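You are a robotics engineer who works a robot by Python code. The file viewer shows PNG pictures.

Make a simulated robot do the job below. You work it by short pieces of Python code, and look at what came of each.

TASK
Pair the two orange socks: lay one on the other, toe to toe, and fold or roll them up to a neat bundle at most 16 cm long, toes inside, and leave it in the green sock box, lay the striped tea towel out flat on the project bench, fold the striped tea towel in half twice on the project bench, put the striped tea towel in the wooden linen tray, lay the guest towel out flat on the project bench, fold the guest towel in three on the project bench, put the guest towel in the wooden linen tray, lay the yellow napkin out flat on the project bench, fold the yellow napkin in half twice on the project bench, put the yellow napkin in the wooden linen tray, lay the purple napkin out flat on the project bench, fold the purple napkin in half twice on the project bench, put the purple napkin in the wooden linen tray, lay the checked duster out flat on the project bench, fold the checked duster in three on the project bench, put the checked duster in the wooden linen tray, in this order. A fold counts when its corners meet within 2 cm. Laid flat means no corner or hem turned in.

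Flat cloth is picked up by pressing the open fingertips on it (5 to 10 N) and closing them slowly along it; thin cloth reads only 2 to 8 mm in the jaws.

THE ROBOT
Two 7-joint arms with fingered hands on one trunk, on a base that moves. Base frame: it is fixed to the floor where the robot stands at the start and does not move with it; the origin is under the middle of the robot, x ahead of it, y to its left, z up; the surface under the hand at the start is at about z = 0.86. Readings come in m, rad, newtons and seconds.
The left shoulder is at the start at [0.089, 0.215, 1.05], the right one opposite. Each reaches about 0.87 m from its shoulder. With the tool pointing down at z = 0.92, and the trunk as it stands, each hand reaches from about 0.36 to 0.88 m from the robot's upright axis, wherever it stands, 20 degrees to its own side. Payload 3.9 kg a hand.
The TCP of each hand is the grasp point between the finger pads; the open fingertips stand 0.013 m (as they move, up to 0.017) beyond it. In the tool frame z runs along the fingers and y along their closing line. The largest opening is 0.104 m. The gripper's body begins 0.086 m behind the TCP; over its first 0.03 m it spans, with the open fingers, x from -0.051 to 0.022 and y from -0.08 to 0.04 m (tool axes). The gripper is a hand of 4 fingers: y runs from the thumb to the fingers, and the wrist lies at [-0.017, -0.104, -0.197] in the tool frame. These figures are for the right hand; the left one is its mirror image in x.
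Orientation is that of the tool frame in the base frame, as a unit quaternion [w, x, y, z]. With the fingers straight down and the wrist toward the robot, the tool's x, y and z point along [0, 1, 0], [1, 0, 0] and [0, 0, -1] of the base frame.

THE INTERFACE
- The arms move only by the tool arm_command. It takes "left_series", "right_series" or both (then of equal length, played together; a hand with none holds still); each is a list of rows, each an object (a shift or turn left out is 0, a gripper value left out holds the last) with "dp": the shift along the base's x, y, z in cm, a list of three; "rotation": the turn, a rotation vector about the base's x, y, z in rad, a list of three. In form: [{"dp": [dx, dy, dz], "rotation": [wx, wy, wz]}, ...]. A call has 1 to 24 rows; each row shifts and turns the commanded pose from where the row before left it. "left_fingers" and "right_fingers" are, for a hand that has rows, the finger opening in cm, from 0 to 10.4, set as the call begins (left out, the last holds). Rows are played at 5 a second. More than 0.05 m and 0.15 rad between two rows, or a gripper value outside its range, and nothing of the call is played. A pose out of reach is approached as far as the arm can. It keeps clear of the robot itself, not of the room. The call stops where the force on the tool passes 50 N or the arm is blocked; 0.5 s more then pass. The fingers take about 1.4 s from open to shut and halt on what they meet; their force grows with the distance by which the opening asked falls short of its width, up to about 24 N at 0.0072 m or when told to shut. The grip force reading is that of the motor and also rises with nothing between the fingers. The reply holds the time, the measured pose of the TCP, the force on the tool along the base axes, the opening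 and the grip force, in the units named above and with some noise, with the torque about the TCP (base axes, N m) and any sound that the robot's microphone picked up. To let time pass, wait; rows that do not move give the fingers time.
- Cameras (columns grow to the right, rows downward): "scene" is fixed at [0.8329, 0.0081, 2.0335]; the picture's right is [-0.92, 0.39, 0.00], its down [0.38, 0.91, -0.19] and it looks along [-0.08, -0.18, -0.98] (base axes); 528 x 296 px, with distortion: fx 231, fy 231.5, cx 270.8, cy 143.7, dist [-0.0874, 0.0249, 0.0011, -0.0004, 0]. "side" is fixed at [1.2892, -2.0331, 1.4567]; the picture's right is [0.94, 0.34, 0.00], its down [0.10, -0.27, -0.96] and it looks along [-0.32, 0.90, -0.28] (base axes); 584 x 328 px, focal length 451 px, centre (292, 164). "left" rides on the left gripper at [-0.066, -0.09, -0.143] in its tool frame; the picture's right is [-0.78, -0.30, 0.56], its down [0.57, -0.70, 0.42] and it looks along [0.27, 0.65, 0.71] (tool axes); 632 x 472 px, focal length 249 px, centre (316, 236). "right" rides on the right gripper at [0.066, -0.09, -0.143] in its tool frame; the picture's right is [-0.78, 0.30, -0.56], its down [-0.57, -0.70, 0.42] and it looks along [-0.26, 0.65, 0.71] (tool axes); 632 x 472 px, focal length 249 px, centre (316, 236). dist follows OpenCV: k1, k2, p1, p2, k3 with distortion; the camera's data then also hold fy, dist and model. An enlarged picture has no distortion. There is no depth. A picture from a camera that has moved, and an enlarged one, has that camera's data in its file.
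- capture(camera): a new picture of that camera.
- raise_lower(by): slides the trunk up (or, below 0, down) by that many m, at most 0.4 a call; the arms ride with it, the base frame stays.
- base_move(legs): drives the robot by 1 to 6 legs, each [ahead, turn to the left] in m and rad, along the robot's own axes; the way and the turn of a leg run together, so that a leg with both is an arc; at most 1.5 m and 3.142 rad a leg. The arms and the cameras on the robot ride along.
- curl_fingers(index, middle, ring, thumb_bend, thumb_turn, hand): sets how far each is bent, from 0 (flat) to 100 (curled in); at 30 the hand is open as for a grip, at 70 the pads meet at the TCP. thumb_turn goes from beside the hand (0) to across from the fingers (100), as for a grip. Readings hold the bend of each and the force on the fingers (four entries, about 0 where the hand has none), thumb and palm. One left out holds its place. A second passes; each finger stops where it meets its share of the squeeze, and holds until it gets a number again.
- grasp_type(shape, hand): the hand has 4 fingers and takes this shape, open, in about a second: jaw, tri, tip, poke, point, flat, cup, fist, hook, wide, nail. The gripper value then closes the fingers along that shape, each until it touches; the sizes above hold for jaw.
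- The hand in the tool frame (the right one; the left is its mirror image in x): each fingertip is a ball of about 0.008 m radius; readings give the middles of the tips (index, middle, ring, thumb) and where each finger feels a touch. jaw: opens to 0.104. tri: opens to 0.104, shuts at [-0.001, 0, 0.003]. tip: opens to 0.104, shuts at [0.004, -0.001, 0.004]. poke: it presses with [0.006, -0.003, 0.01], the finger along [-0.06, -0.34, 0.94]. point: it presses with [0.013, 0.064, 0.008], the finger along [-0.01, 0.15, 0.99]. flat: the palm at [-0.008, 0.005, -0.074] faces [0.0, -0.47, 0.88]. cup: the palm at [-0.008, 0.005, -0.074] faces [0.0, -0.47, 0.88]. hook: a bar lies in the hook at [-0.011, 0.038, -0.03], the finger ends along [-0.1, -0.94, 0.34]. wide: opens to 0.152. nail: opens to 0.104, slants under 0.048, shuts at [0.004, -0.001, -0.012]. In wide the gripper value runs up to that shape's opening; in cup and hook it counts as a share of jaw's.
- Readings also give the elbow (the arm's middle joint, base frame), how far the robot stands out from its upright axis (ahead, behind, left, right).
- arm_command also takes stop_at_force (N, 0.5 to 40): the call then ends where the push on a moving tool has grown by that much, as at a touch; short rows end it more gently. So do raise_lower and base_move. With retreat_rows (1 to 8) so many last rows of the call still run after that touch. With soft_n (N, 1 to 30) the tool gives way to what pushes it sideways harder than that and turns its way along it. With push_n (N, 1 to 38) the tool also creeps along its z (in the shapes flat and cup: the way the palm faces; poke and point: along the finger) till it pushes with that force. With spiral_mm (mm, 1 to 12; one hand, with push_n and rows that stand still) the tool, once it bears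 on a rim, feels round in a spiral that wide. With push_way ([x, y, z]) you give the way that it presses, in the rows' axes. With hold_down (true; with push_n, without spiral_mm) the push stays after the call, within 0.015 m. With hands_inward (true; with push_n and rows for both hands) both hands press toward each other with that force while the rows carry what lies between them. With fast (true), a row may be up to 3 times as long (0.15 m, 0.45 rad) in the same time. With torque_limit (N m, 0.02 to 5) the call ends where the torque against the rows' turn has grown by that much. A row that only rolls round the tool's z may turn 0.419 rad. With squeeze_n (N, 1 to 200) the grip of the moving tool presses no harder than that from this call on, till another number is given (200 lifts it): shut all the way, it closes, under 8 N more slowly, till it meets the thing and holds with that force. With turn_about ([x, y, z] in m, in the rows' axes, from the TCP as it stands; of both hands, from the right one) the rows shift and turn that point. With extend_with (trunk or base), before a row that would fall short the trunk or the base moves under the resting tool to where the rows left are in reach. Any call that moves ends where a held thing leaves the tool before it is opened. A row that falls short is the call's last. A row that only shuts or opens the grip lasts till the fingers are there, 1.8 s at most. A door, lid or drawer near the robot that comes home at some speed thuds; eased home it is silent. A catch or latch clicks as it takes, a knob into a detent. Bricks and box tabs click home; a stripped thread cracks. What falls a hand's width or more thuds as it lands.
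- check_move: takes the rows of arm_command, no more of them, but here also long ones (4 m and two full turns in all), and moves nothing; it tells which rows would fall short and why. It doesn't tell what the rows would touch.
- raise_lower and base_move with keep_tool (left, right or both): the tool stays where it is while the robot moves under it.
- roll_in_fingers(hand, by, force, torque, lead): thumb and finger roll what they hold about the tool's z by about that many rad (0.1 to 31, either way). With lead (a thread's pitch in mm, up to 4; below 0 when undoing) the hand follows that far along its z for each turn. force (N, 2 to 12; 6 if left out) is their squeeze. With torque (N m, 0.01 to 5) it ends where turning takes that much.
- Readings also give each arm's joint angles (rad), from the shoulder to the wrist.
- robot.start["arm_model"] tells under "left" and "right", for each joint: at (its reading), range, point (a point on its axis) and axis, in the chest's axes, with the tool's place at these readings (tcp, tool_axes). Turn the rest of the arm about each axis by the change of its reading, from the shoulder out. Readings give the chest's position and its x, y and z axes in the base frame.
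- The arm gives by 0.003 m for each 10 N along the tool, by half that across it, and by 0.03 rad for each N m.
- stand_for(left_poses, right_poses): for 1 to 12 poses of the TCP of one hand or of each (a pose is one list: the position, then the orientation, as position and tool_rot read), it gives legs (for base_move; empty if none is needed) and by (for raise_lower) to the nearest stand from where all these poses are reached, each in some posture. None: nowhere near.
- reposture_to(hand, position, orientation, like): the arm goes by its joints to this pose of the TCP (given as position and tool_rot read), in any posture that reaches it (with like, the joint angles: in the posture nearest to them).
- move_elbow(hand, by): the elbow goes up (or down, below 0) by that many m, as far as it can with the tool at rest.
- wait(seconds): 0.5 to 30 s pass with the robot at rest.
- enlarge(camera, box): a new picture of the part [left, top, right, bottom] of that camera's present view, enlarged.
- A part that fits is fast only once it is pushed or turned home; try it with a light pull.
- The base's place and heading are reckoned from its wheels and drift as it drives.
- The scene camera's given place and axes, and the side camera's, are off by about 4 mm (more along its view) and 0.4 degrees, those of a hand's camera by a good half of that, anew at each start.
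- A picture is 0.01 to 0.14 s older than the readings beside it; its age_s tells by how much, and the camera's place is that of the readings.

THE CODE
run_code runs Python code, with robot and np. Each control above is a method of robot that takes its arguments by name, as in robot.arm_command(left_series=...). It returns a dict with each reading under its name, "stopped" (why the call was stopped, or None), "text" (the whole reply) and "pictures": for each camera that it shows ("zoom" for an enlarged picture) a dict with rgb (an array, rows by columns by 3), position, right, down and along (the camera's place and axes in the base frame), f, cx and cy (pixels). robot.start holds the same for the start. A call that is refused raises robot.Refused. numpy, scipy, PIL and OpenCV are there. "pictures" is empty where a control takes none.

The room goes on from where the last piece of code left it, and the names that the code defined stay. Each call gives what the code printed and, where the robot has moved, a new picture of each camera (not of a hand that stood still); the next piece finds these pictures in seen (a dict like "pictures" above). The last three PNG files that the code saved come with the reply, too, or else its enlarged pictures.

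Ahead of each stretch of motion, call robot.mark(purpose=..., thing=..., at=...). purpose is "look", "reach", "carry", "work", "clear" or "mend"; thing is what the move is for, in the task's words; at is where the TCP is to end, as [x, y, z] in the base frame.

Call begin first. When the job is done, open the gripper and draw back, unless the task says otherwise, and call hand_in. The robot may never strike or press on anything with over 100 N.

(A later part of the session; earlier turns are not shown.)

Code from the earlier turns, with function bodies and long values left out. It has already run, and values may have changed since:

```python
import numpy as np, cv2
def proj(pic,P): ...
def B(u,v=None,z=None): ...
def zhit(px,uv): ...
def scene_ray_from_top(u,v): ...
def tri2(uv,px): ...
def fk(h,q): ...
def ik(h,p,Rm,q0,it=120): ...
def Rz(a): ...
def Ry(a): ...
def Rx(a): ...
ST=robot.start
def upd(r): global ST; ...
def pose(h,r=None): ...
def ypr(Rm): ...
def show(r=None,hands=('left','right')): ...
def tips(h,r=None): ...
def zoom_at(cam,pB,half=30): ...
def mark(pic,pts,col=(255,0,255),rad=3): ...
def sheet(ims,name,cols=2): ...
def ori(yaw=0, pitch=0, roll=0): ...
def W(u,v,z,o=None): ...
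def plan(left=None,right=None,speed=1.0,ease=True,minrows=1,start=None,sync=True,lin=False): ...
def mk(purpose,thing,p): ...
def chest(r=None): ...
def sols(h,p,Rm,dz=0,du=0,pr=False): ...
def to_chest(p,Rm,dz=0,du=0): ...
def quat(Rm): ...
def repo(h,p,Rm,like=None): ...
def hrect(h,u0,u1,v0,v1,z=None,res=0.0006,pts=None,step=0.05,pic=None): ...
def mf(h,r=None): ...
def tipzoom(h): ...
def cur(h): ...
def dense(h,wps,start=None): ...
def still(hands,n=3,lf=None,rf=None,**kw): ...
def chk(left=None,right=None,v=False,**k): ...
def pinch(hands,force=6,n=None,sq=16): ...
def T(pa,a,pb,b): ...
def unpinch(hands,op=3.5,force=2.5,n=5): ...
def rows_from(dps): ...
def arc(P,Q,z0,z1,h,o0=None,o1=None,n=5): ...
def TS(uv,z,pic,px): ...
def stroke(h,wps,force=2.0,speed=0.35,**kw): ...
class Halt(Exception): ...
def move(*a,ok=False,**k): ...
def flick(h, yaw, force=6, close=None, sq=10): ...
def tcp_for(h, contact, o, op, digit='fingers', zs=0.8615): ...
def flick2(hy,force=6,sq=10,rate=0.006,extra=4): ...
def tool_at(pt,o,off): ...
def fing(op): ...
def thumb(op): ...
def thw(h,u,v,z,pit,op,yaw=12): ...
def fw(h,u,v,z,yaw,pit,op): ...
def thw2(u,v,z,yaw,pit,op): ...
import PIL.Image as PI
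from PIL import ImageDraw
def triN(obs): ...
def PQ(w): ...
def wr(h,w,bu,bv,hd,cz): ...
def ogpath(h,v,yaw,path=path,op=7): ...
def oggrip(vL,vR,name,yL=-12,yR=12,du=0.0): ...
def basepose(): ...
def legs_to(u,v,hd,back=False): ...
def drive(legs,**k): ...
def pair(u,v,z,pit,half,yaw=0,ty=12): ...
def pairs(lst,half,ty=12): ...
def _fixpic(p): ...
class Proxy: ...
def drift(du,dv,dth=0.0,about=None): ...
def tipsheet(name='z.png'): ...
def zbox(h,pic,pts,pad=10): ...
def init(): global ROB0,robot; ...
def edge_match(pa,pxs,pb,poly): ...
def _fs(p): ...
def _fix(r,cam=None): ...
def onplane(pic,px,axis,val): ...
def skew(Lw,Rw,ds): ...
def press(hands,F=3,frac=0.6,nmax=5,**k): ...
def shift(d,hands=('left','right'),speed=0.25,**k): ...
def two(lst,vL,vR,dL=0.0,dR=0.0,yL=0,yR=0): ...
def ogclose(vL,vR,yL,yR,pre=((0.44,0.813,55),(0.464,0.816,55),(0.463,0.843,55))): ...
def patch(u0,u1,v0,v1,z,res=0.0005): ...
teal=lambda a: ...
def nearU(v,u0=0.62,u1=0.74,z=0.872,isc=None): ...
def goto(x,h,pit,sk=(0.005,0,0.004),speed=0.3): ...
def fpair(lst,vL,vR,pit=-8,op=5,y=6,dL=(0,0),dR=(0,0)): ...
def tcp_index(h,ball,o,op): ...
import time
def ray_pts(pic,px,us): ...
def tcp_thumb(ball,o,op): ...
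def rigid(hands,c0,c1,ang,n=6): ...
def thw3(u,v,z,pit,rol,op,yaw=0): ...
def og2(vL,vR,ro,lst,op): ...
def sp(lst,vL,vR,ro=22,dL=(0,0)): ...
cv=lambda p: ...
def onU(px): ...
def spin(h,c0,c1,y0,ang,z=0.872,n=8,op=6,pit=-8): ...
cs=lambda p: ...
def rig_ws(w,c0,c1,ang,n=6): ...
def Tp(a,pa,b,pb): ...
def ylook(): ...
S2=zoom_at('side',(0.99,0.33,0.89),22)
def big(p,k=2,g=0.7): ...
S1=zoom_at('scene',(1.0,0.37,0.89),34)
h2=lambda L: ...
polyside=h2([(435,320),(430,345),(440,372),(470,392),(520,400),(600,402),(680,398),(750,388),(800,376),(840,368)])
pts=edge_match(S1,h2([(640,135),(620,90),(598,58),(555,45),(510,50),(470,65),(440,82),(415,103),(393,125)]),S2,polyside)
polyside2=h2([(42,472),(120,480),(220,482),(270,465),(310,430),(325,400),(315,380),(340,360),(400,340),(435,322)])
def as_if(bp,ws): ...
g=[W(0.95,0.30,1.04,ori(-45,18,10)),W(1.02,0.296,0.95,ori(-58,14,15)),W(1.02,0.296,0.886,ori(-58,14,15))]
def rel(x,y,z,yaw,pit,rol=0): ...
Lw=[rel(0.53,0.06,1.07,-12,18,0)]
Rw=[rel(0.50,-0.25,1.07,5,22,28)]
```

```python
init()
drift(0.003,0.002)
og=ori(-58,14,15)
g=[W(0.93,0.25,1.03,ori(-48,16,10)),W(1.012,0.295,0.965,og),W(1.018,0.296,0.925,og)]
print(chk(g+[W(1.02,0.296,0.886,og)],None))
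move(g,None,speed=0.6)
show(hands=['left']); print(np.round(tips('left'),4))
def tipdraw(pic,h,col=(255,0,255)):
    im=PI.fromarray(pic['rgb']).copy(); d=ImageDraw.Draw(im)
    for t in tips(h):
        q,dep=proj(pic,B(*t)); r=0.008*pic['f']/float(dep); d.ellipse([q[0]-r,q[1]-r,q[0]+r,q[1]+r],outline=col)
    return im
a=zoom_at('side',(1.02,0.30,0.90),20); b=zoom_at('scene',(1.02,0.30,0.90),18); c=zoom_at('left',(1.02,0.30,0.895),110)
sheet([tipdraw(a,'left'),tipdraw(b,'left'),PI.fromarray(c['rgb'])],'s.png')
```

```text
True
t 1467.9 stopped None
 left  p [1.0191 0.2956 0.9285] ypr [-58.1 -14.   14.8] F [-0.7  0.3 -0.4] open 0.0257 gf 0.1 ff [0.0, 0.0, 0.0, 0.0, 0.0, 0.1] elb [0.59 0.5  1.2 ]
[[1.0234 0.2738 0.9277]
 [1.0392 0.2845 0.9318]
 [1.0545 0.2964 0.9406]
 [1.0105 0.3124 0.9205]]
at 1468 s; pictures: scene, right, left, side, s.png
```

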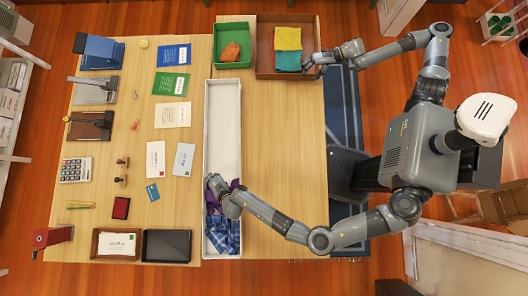

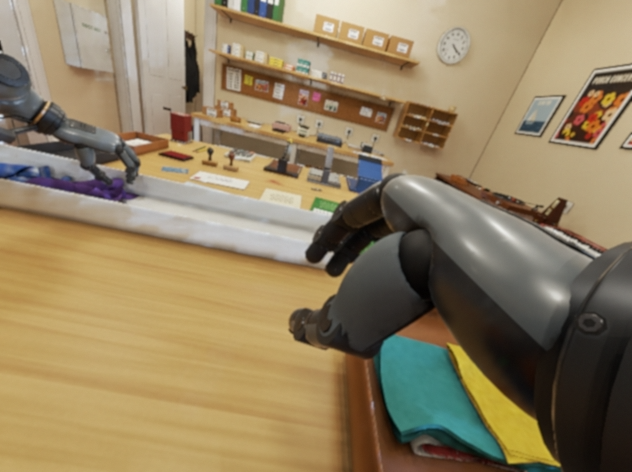

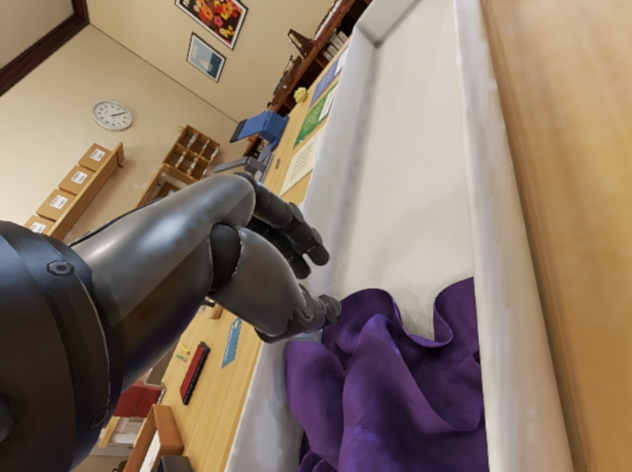

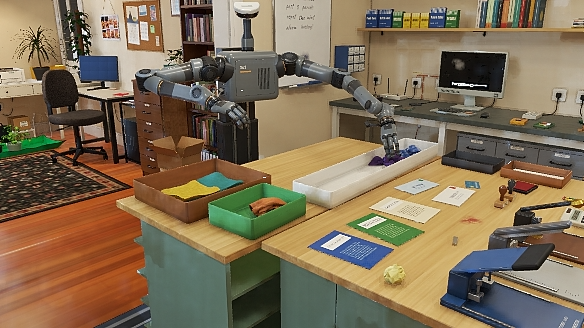

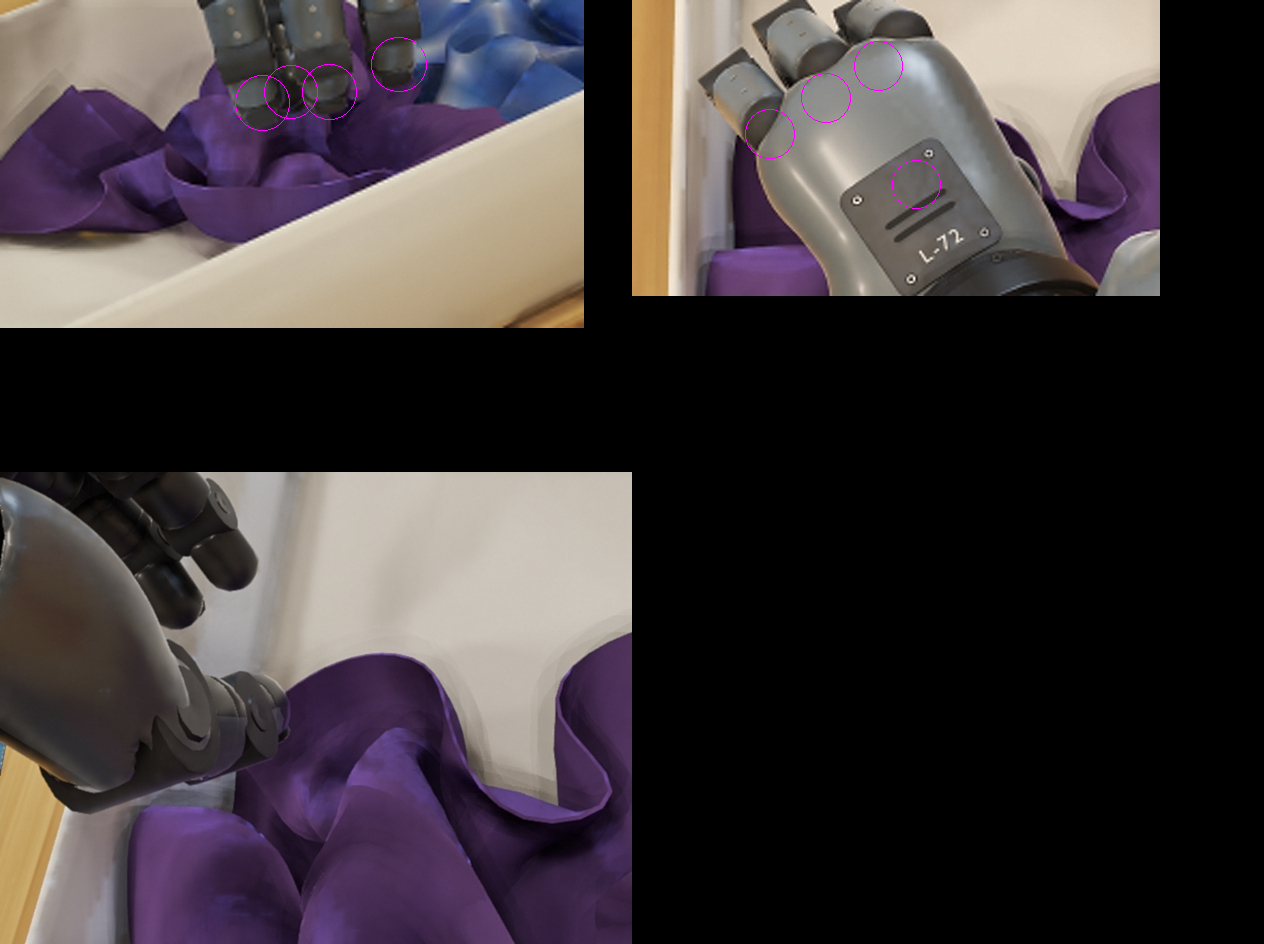

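```python
init()
move([W(1.020,0.293,0.905,og),W(1.019,0.294,0.885,og)],None,speed=0.25)
show(hands=['left']); print(np.round(tips('left'),4))
a=zoom_at('side',(1.02,0.30,0.90),20); c=zoom_at('left',(1.02,0.295,0.888),70)
sheet([tipdraw(a,'left'),PI.fromarray(c['rgb'])],'s.png')
```

```text
t 1469.2 stopped None
 left  p [1.0182 0.2927 0.885 ] ypr [-58.1 -13.9  14.8] F [-0.1 -0.3  0.6] open 0.0257 gf 0.0 ff [0.1, 0.0, 0.0, 0.0, 0.1, 0.1] elb [0.59 0.47 1.18]
[[1.0225 0.271  0.8841]
 [1.0383 0.2817 0.8883]
 [1.0537 0.2935 0.8971]
 [1.0096 0.3095 0.8771]]
at 1469 s; pictures: scene, left, side, s.png
```

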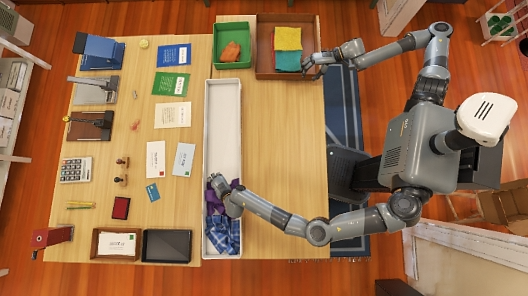

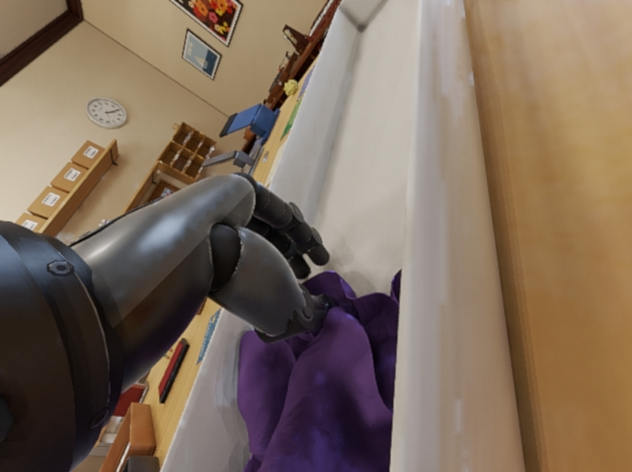

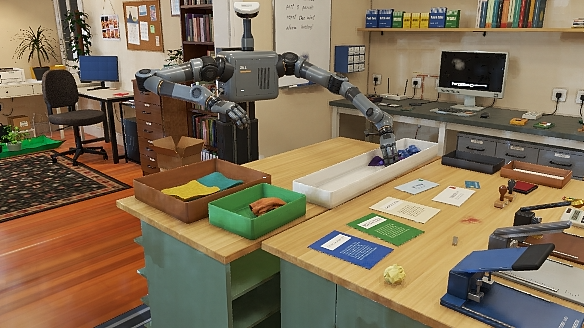

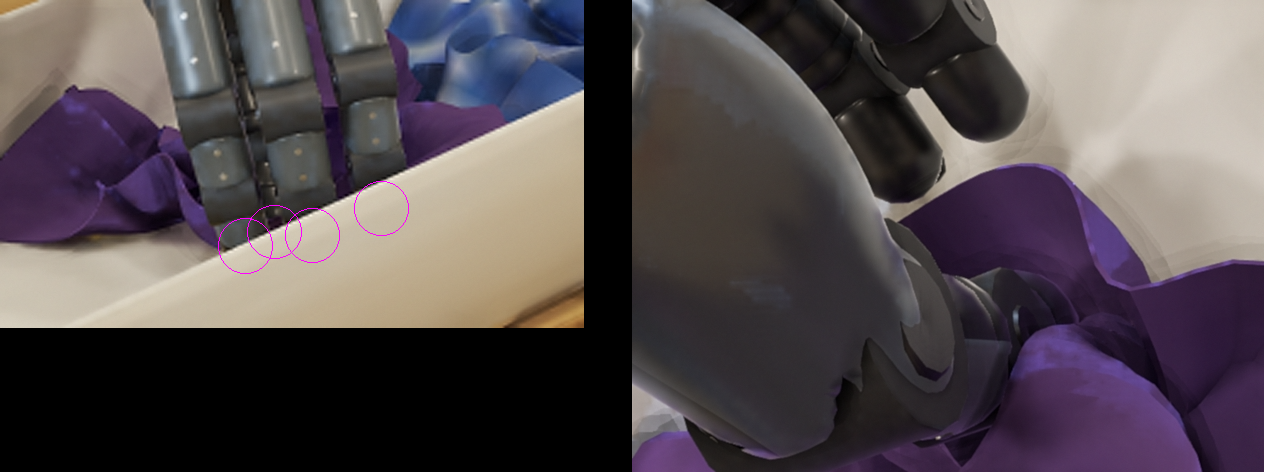

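```python
init()
still(['left'],6,lf=0,squeeze_n=18)
show(hands=['left'])
c0=zoom_at('left',(1.02,0.295,0.888),60)
mk('carry','purple napkin',(0.99,0.30,1.0))
r=move([W(1.012,0.295,0.93,og),W(1.0,0.305,0.985,og)],None,speed=0.25)
show(hands=['left'])
a=zoom_at('side',(1.0,0.33,0.93),35); c=zoom_at('left',pose('left')[0],70); b=zoom_at('scene',(1.0,0.38,0.9),35)
sheet([PI.fromarray(x['rgb']) for x in (c0,c,a,b)],'s.png')
```

```text
t 1471.5 stopped None
 left  p [1.0184 0.293  0.8853] ypr [-58.1 -14.   14.8] F [-0.1  0.2 -0.5] open 0.0 gf 18.1 ff [0.0, 0.0, 0.1, 0.0, 0.0, 0.0] elb [0.59 0.47 1.18]
t 1474.2 stopped None
 left  p [0.999  0.3059 0.9865] ypr [-58.3 -14.2  15.3] F [ 0.2 -1.1  0.7] open 0.0 gf 17.9 ff [0.0, 0.0, 0.0, 0.1, 0.1, 0.1] elb [0.58 0.54 1.25]
at 1474 s; pictures: scene, left, side, s.png
```

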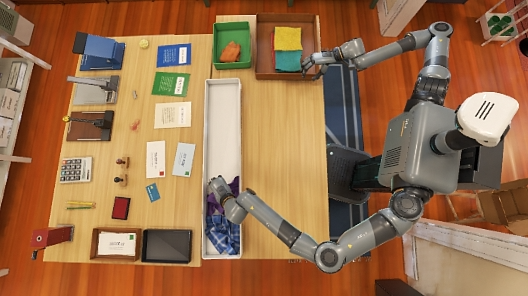

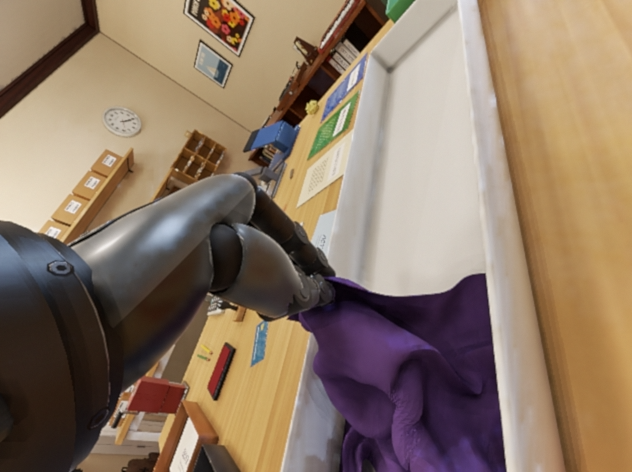

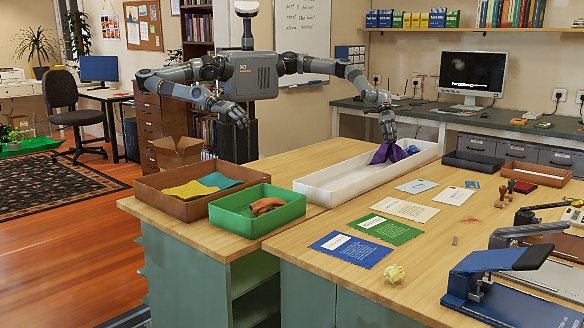

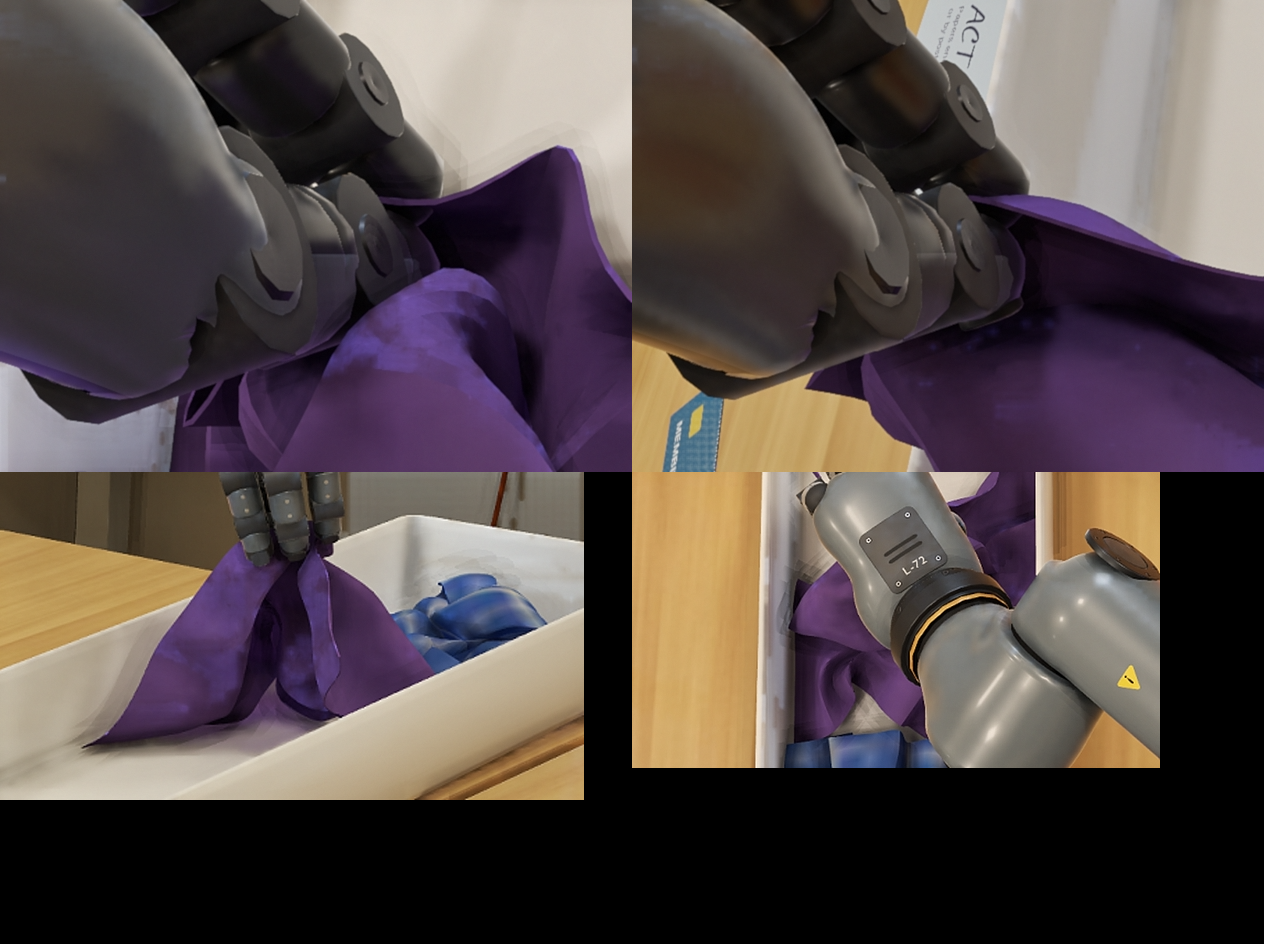

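```python
init()
ws=[W(0.992,0.33,1.06,ori(-52,16,12)),W(0.99,0.35,1.14,ori(-45,18,8))]
print(chk(ws,None))
r=move(ws,None,speed=0.3)
show(hands=['left'])
a=zoom_at('side',(1.0,0.36,1.0),50); b=zoom_at('scene',(1.0,0.40,0.9),40)
sheet([PI.fromarray(x['rgb']) for x in (a,b)],'s.png')
```

```text
True
t 1476.9 stopped None
 left  p [0.9901 0.35   1.1406] ypr [-44.7 -17.9   8. ] F [0. 0. 0.] open 0.0 gf 18.2 ff [0.0, 0.0, 0.0, 0.0, 0.1, 0.1] elb [0.55 0.59 1.32]
at 1478 s; pictures: scene, left, side, s.png
```

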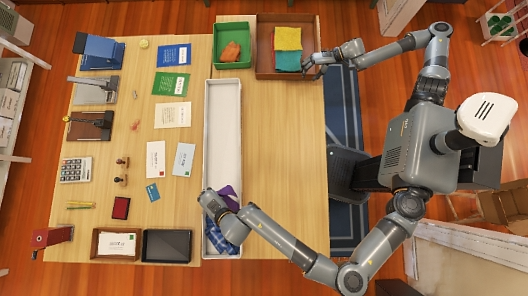

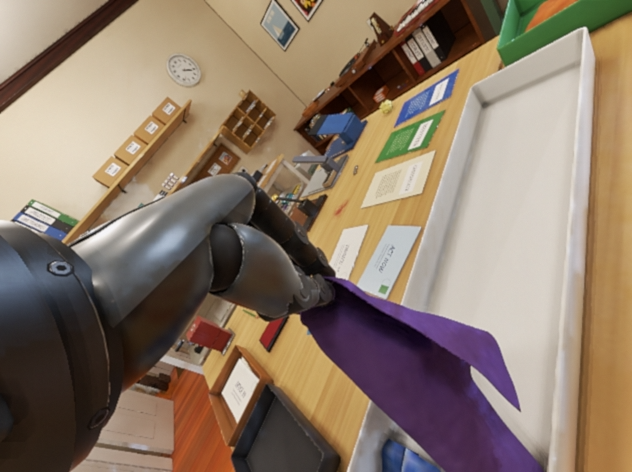

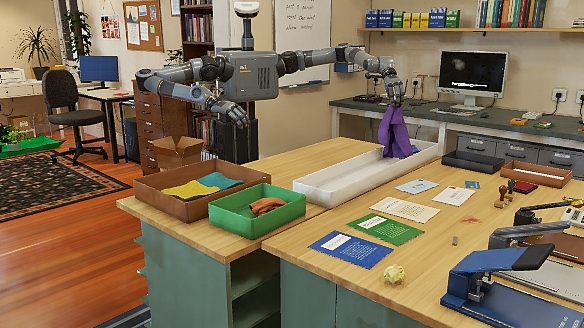

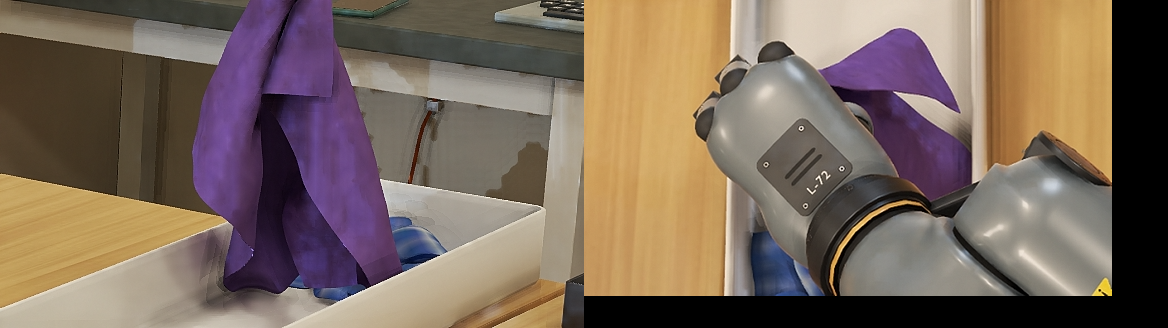

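```python
init()
ws=[W(0.99,0.365,1.23,ori(-40,20,5)),W(0.975,0.36,1.32,ori(-34,22,3)),W(0.84,0.19,1.335,ori(-24,20,0))]
print(chk(ws,None))
mk('carry','purple napkin',(0.76,0.38,1.335))
r=move(ws[:2],None,speed=0.4)
show(hands=['left'])
a=zoom_at('side',(1.0,0.36,1.05),70); b=zoom_at('scene',(1.0,0.45,0.9),40)
sheet([PI.fromarray(x['rgb']) for x in (a,b)],'s.png')
```

```text
True
t 1481.2 stopped None
 left  p [0.9755 0.3602 1.3209] ypr [-33.8 -21.6   3.3] F [-0.3  0.3  0.1] open 0.0 gf 18.3 ff [0.1, 0.0, 0.0, 0.0, 0.1, 0.0] elb [0.52 0.59 1.37]
at 1482 s; pictures: scene, left, side, s.png
```

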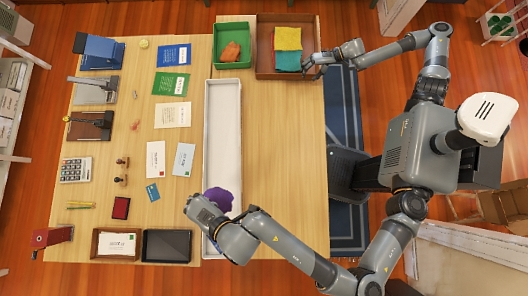

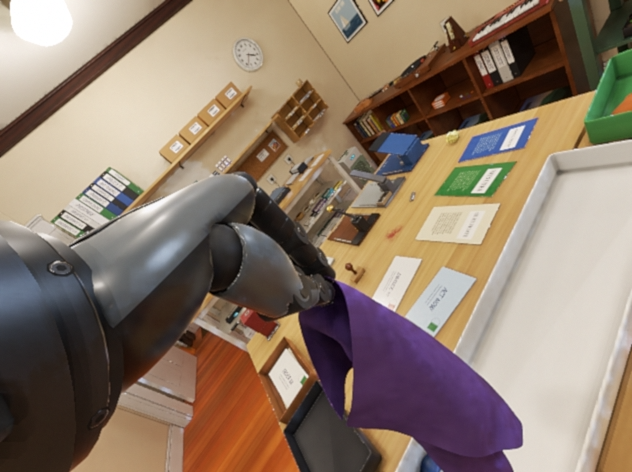

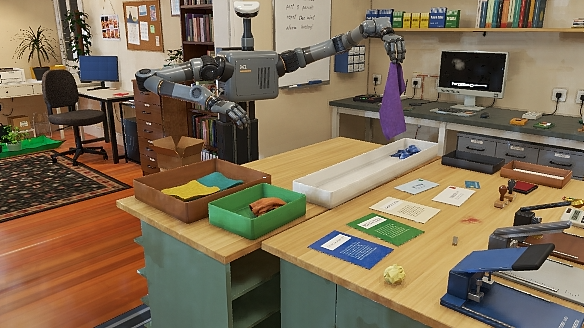

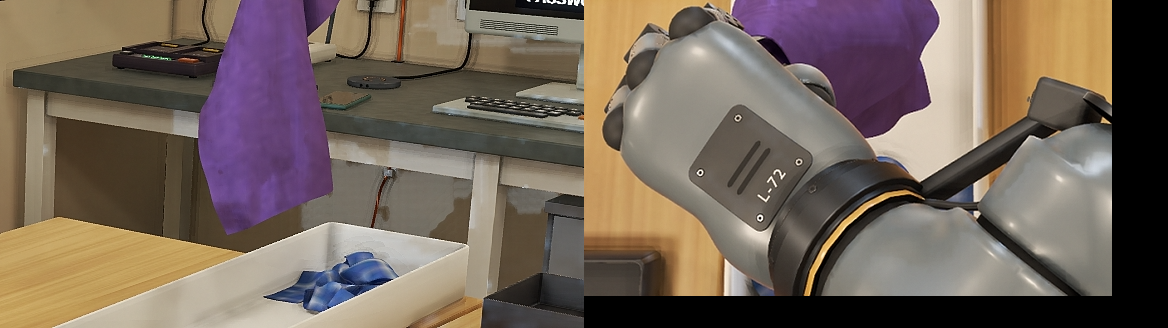

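```python
init()
Lw=[rel(0.705,0.20,1.325,-10,20,2),rel(0.66,0.06,1.29,-3,18,0)]
Rw=[rel(0.50,-0.20,1.10,-28,14,52),rel(0.50,-0.13,1.13,-62,0,78)]
print(chk(Lw,Rw))
if chk(Lw,Rw):
    move(Lw,Rw,speed=0.5)
    drive([[-0.085,float(np.radians(16.1))]])
    time.sleep(3)
    show()
    p=pose('left')[0]
    a=zoom_at('side',p-[0,0,0.15],85); b=zoom_at('scene',p-[0,0,0.15],45); c=zoom_at('right',p-[0,0,0.13],150)
    sheet([PI.fromarray(x['rgb']) for x in (a,b,c)],'s.png')
```

```text
True
base [ 0.097  0.218 -0.283] None
t 1492.0 stopped None
 left  p [0.7588 0.2803 1.2916] ypr [ -2.8 -17.6  -0.1] F [-0.4  0.1 -0.5] open 0.0 gf 17.0 ff [0.0, 0.0, 0.1, 0.1, 0.0, 0.0] elb [0.41 0.6  1.39]
 right p [0.5982 0.0895 1.1314] ypr [-62.2  -0.1  78.2] F [0.9 0.7 0.2] open 0.0357 gf 0.1 ff [0.1, 0.1, 0.0, 0.1, 0.0, 0.0] elb [ 0.11 -0.05  0.98]
at 1496 s; pictures: scene, right, left, side, s.png
```

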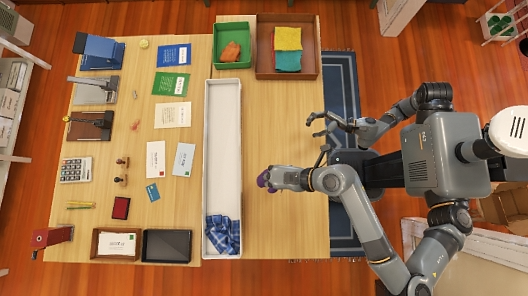

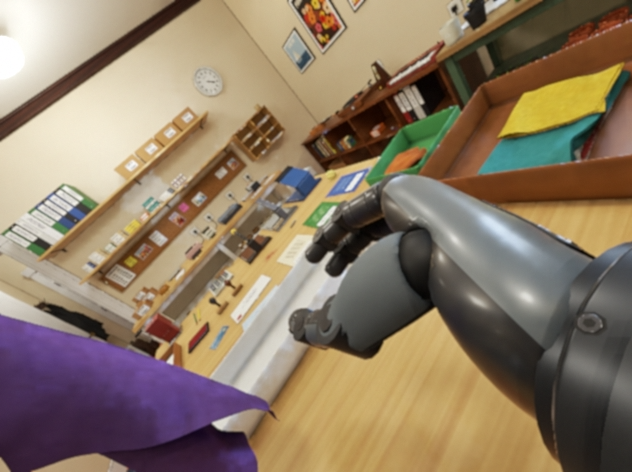

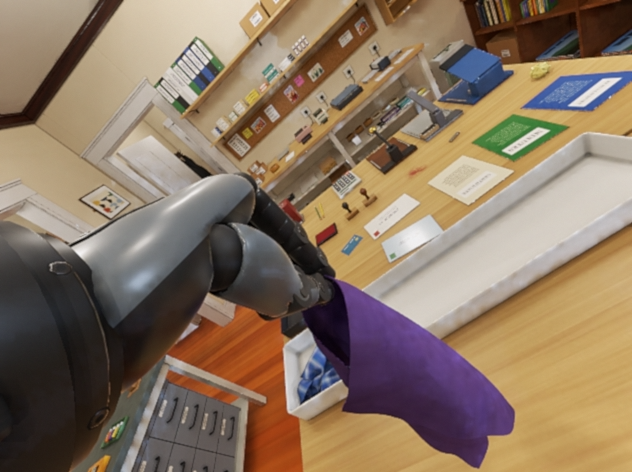

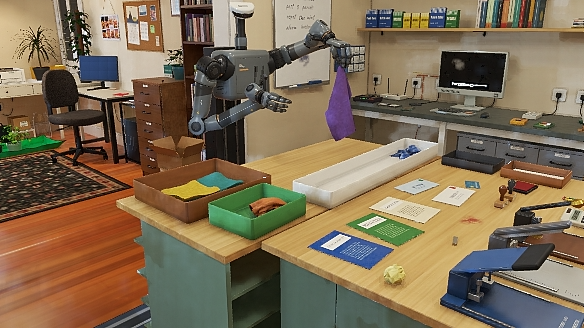

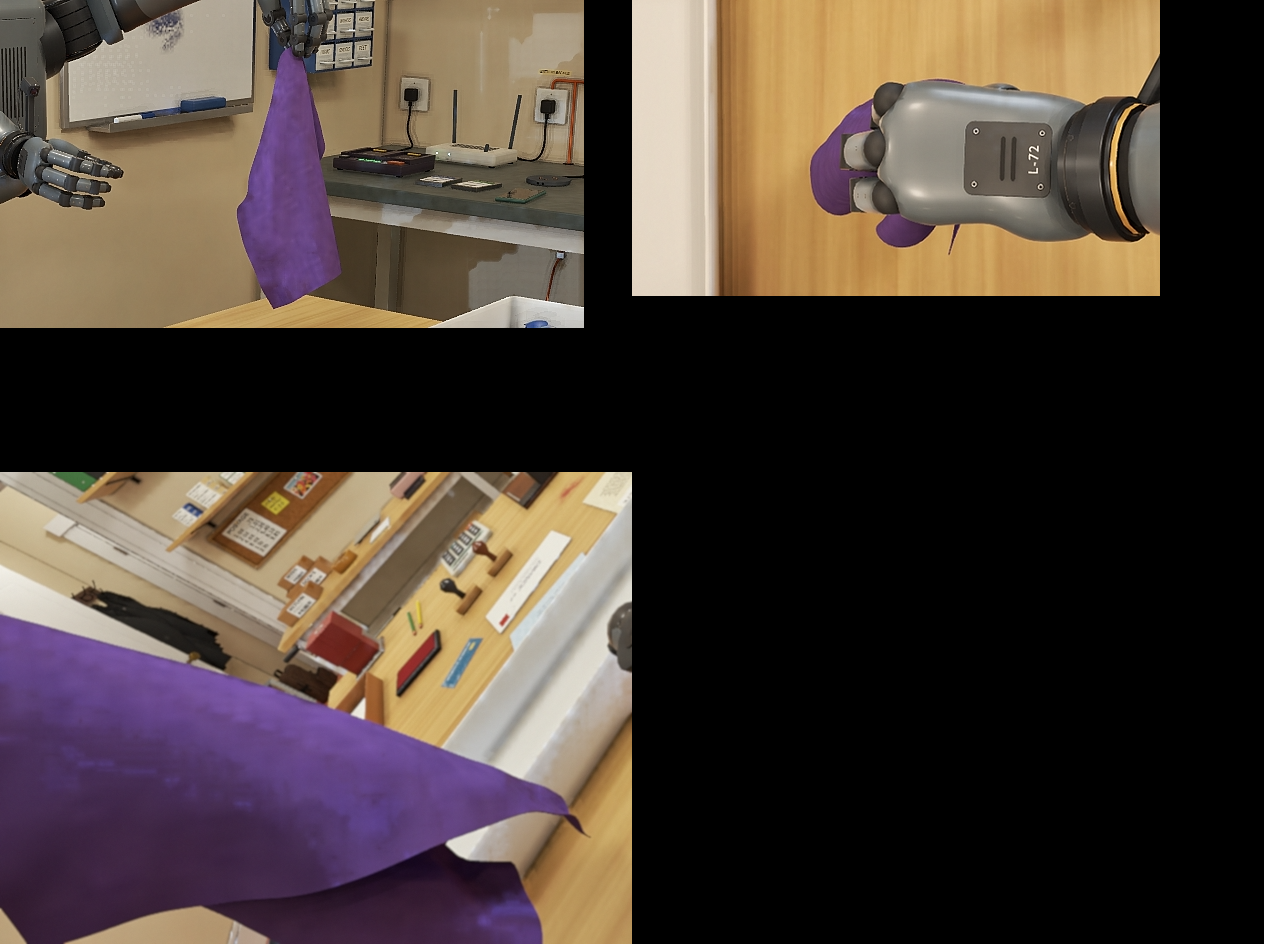

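```python
init()
Lw=[W(0.758,0.31,1.30,ori(32,17,-6)),W(0.757,0.345,1.308,ori(68,15,-12)),W(0.757,0.375,1.315,ori(103,14,-18))]
Rw=[W(0.61,0.15,1.15,ori(-63,0,79)),W(0.625,0.21,1.17,ori(-64,0,80)),W(0.645,0.27,1.19,ori(-65,0,81))]
ok=chk(Lw,Rw); print(ok)
if ok:
    mk('reach','purple napkin',(0.72,0.36,1.15))
    move(Lw,Rw,speed=0.45)
    time.sleep(3)
    show()
    p=pose('left')[0]
    a=zoom_at('side',p-[0,0,0.13],70); b=zoom_at('scene',p-[0,0,0.15],45); c=zoom_at('right',p-[0,0,0.13],150)
    sheet([PI.fromarray(x['rgb']) for x in (a,b,c)],'s.png')
```

```text
True
OFF left [ 0.0014 -0.0019  0.0054] 
t 1507.4 stopped None
 left  p [0.7584 0.3731 1.3204] ypr [102.6 -14.2 -17.8] F [-0.6  0.1 -0.3] open 0.0 gf 17.8 ff [0.0, 0.0, 0.0, 0.0, 0.1, 0.0] elb [0.43 0.41 1.45]
 right p [0.6467 0.2702 1.1935] ypr [-65.    0.3  80.7] F [ 0.3 -0.3 -0.4] open 0.0357 gf 0.1 ff [0.0, 0.0, 0.1, 0.0, 0.0, 0.1] elb [0.32 0.03 1.01]
at 1511 s; pictures: scene, right, left, side, s.png
```

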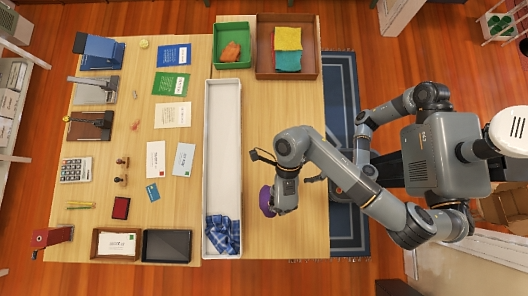

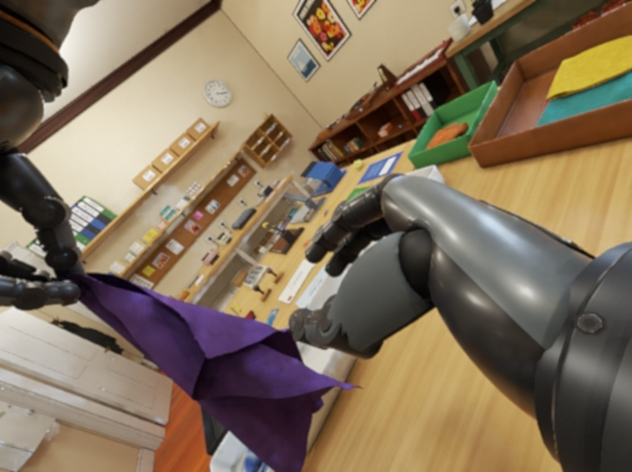

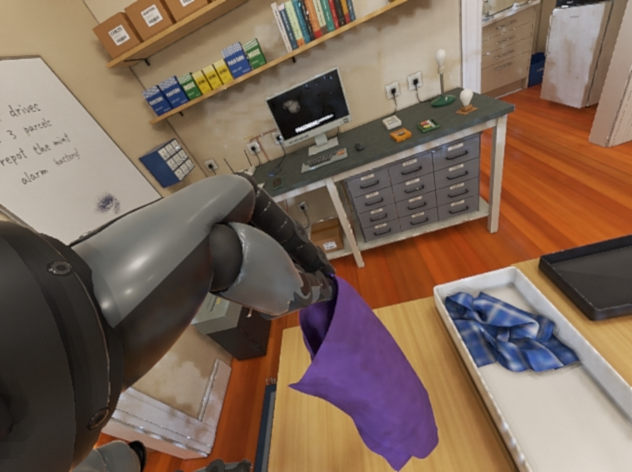

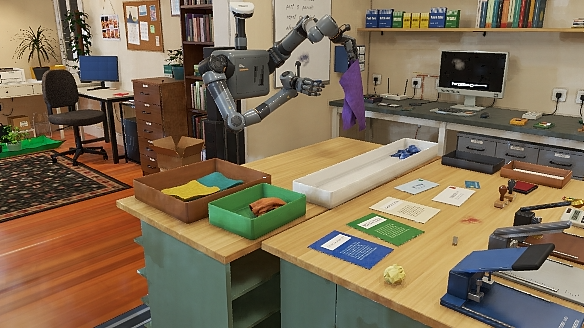

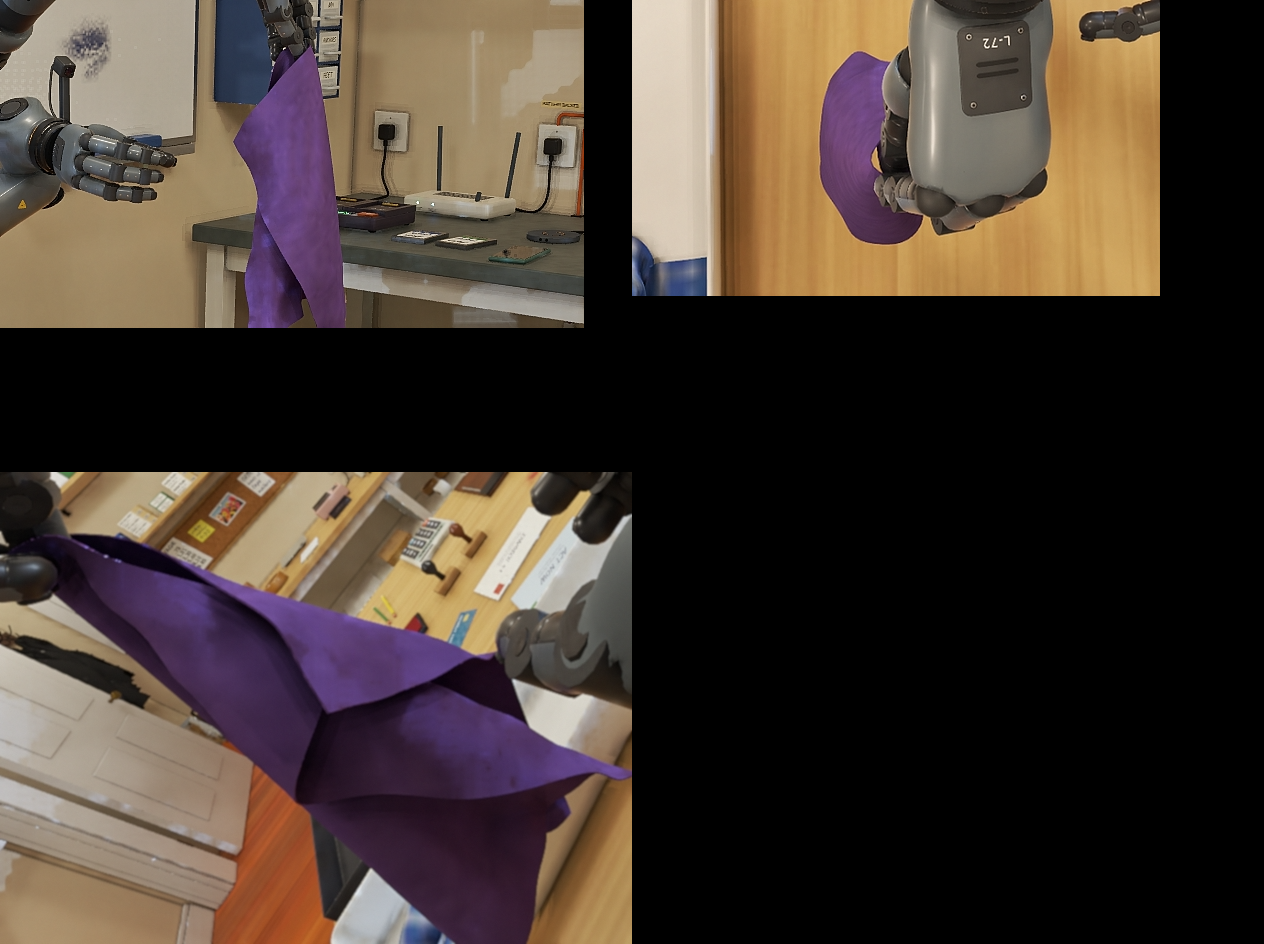

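```python
init()
pl=robot.capture(camera='left')['pictures']['left']
print(T(pl,(290,386),a,(234,141)),T(pl,(290,386),c,(329,241)),T(a,(234,141),c,(329,241)))
cl=zoom_at('left',T(pl,(290,386),a,(234,141))[0]+[0.02,0,0.02],80)
cr=zoom_at('right',(0.72,0.37,1.21),90); cs=zoom_at('side',(0.74,0.36,1.24),35)
sheet([big(x,1) for x in (cl,cr,cs)],'s.png')
```

```text
(array([0.689, 0.353, 1.216]), np.float64(0.003)) (array([0.689, 0.354, 1.211]), np.float64(0.0038)) (array([0.687, 0.352, 1.213]), np.float64(0.005))
at 1516 s; pictures: s.png
```

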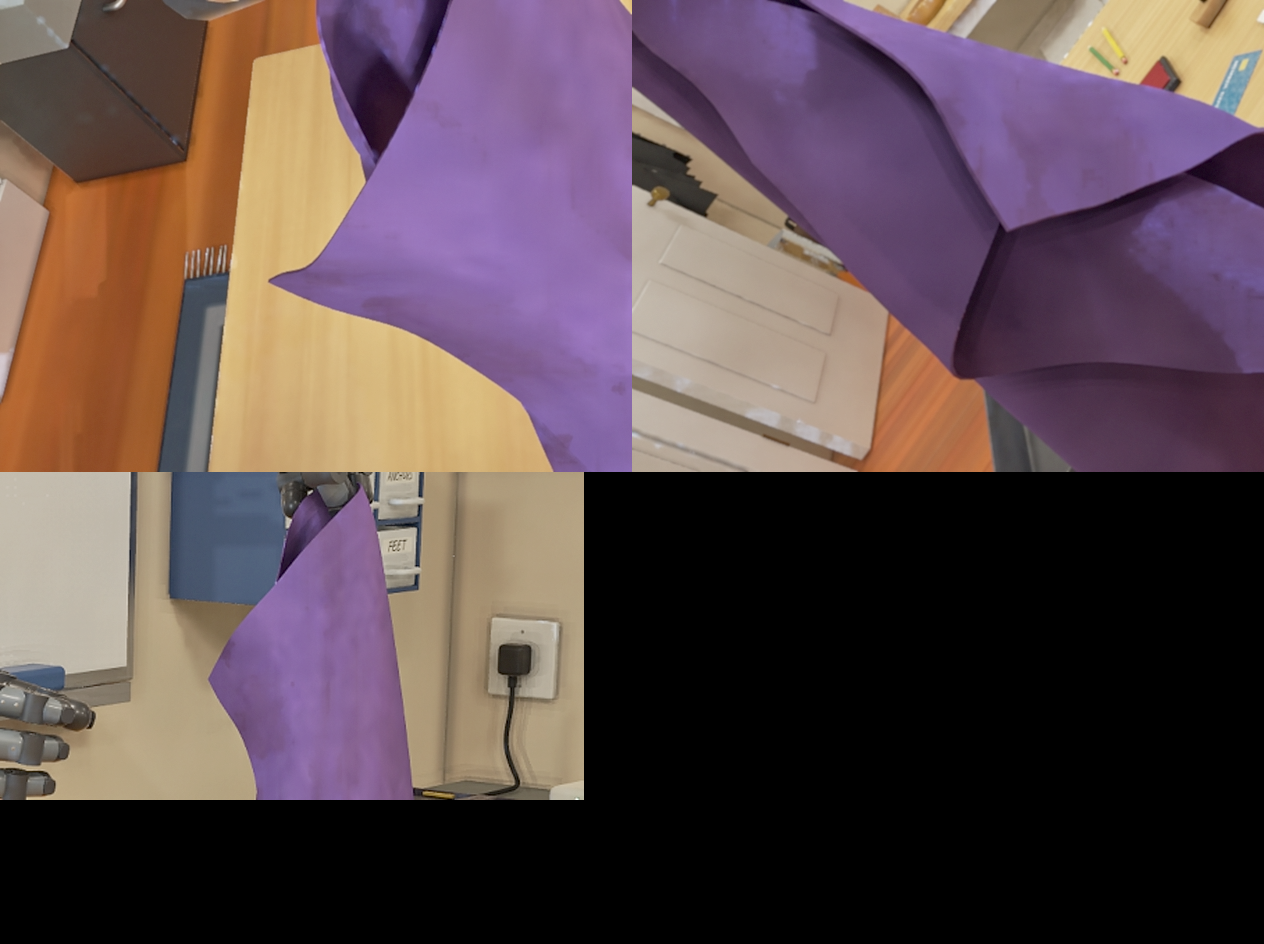

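```python
init()
up=edge_match(cl,[(270,281),(305,268),(330,245),(360,195),(400,125),(430,50)],cs,[(208,207),(222,180),(240,152),(262,127),(278,110),(310,72),(345,35),(362,14)])
dn=edge_match(cl,[(270,281),(330,310),(400,328),(460,358)],cs,[(208,207),(225,235),(245,268),(255,300),(258,328)])
print(up); print(dn)
print(edge_match(cr,[(378,230),(345,175),(310,110),(285,72),(230,35)],cs,[(208,207),(222,180),(240,152),(262,127),(278,110),(310,72),(345,35),(362,14)]))
print(edge_match(cr,[(378,230),(430,215),(490,197),(550,172)],cs,[(208,207),(225,235),(245,268),(255,300),(258,328)]))
print('FR lobe bend',T(cr,(323,375),a,(256,218)))
```

```text
[[0.69  0.352 1.221]
 [0.709 0.345 1.241]
 [0.719 0.343 1.253]
 [0.731 0.346 1.266]
 [0.746 0.349 1.283]
 [0.757 0.353 1.297]]
[[0.686 0.356 1.212]
 [0.698 0.351 1.203]
 [0.711 0.349 1.189]
 [0.722 0.345 1.176]]
[[0.685 0.353 1.213]
 [0.693 0.349 1.222]
 [0.704 0.344 1.234]
 [0.711 0.341 1.242]
 [0.721 0.343 1.254]]
[[0.69  0.354 1.21 ]
 [0.704 0.35  1.197]
 [0.721 0.345 1.179]
 [0.735 0.335 1.162]]
FR lobe bend (array([0.714, 0.384, 1.158]), np.float64(0.0652))
at 1516 s; pictures: none, as the robot has not moved
```

```python
init()
oR=ori(-72,0,61)
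Rw=[W(0.648,0.325,1.215,ori(-69,0,70)),W(0.668,0.352,1.219,oR),W(0.708,0.346,1.216,oR)]
ok=chk(None,Rw); print(ok)
if ok:
    mk('reach','purple napkin',(0.708,0.346,1.216))
    move(None,Rw,speed=0.35)
    time.sleep(1)
    show(); print(np.round(tips('right'),3))
    cl=zoom_at('left',(0.705,0.35,1.22),80); cr=zoom_at('right',(0.705,0.35,1.215),90); cs=zoom_at('side',(0.72,0.35,1.22),25)
    sheet([big(x,1) for x in (cl,cr,cs)],'s.png')
```

```text
True
t 1522.0 stopped None
 left  p [0.7581 0.3727 1.3199] ypr [102.6 -14.2 -17.8] F [ 0.6 -0.1  0.2] open 0.0 gf 17.7 ff [0.0, 0.1, 0.1, 0.0, 0.0, 0.1] elb [0.43 0.42 1.45]
 right p [0.7078 0.3458 1.217 ] ypr [-71.8  -0.3  61.3] F [-0.1  0.4 -0.3] open 0.0357 gf 0.0 ff [0.0, 0.0, 0.1, 0.0, 0.1, 0.0] elb [0.43 0.09 1.13]
[[0.723 0.323 1.223]
 [0.714 0.32  1.206]
 [0.701 0.316 1.189]
 [0.702 0.372 1.216]]
at 1524 s; pictures: scene, right, side, s.png
```

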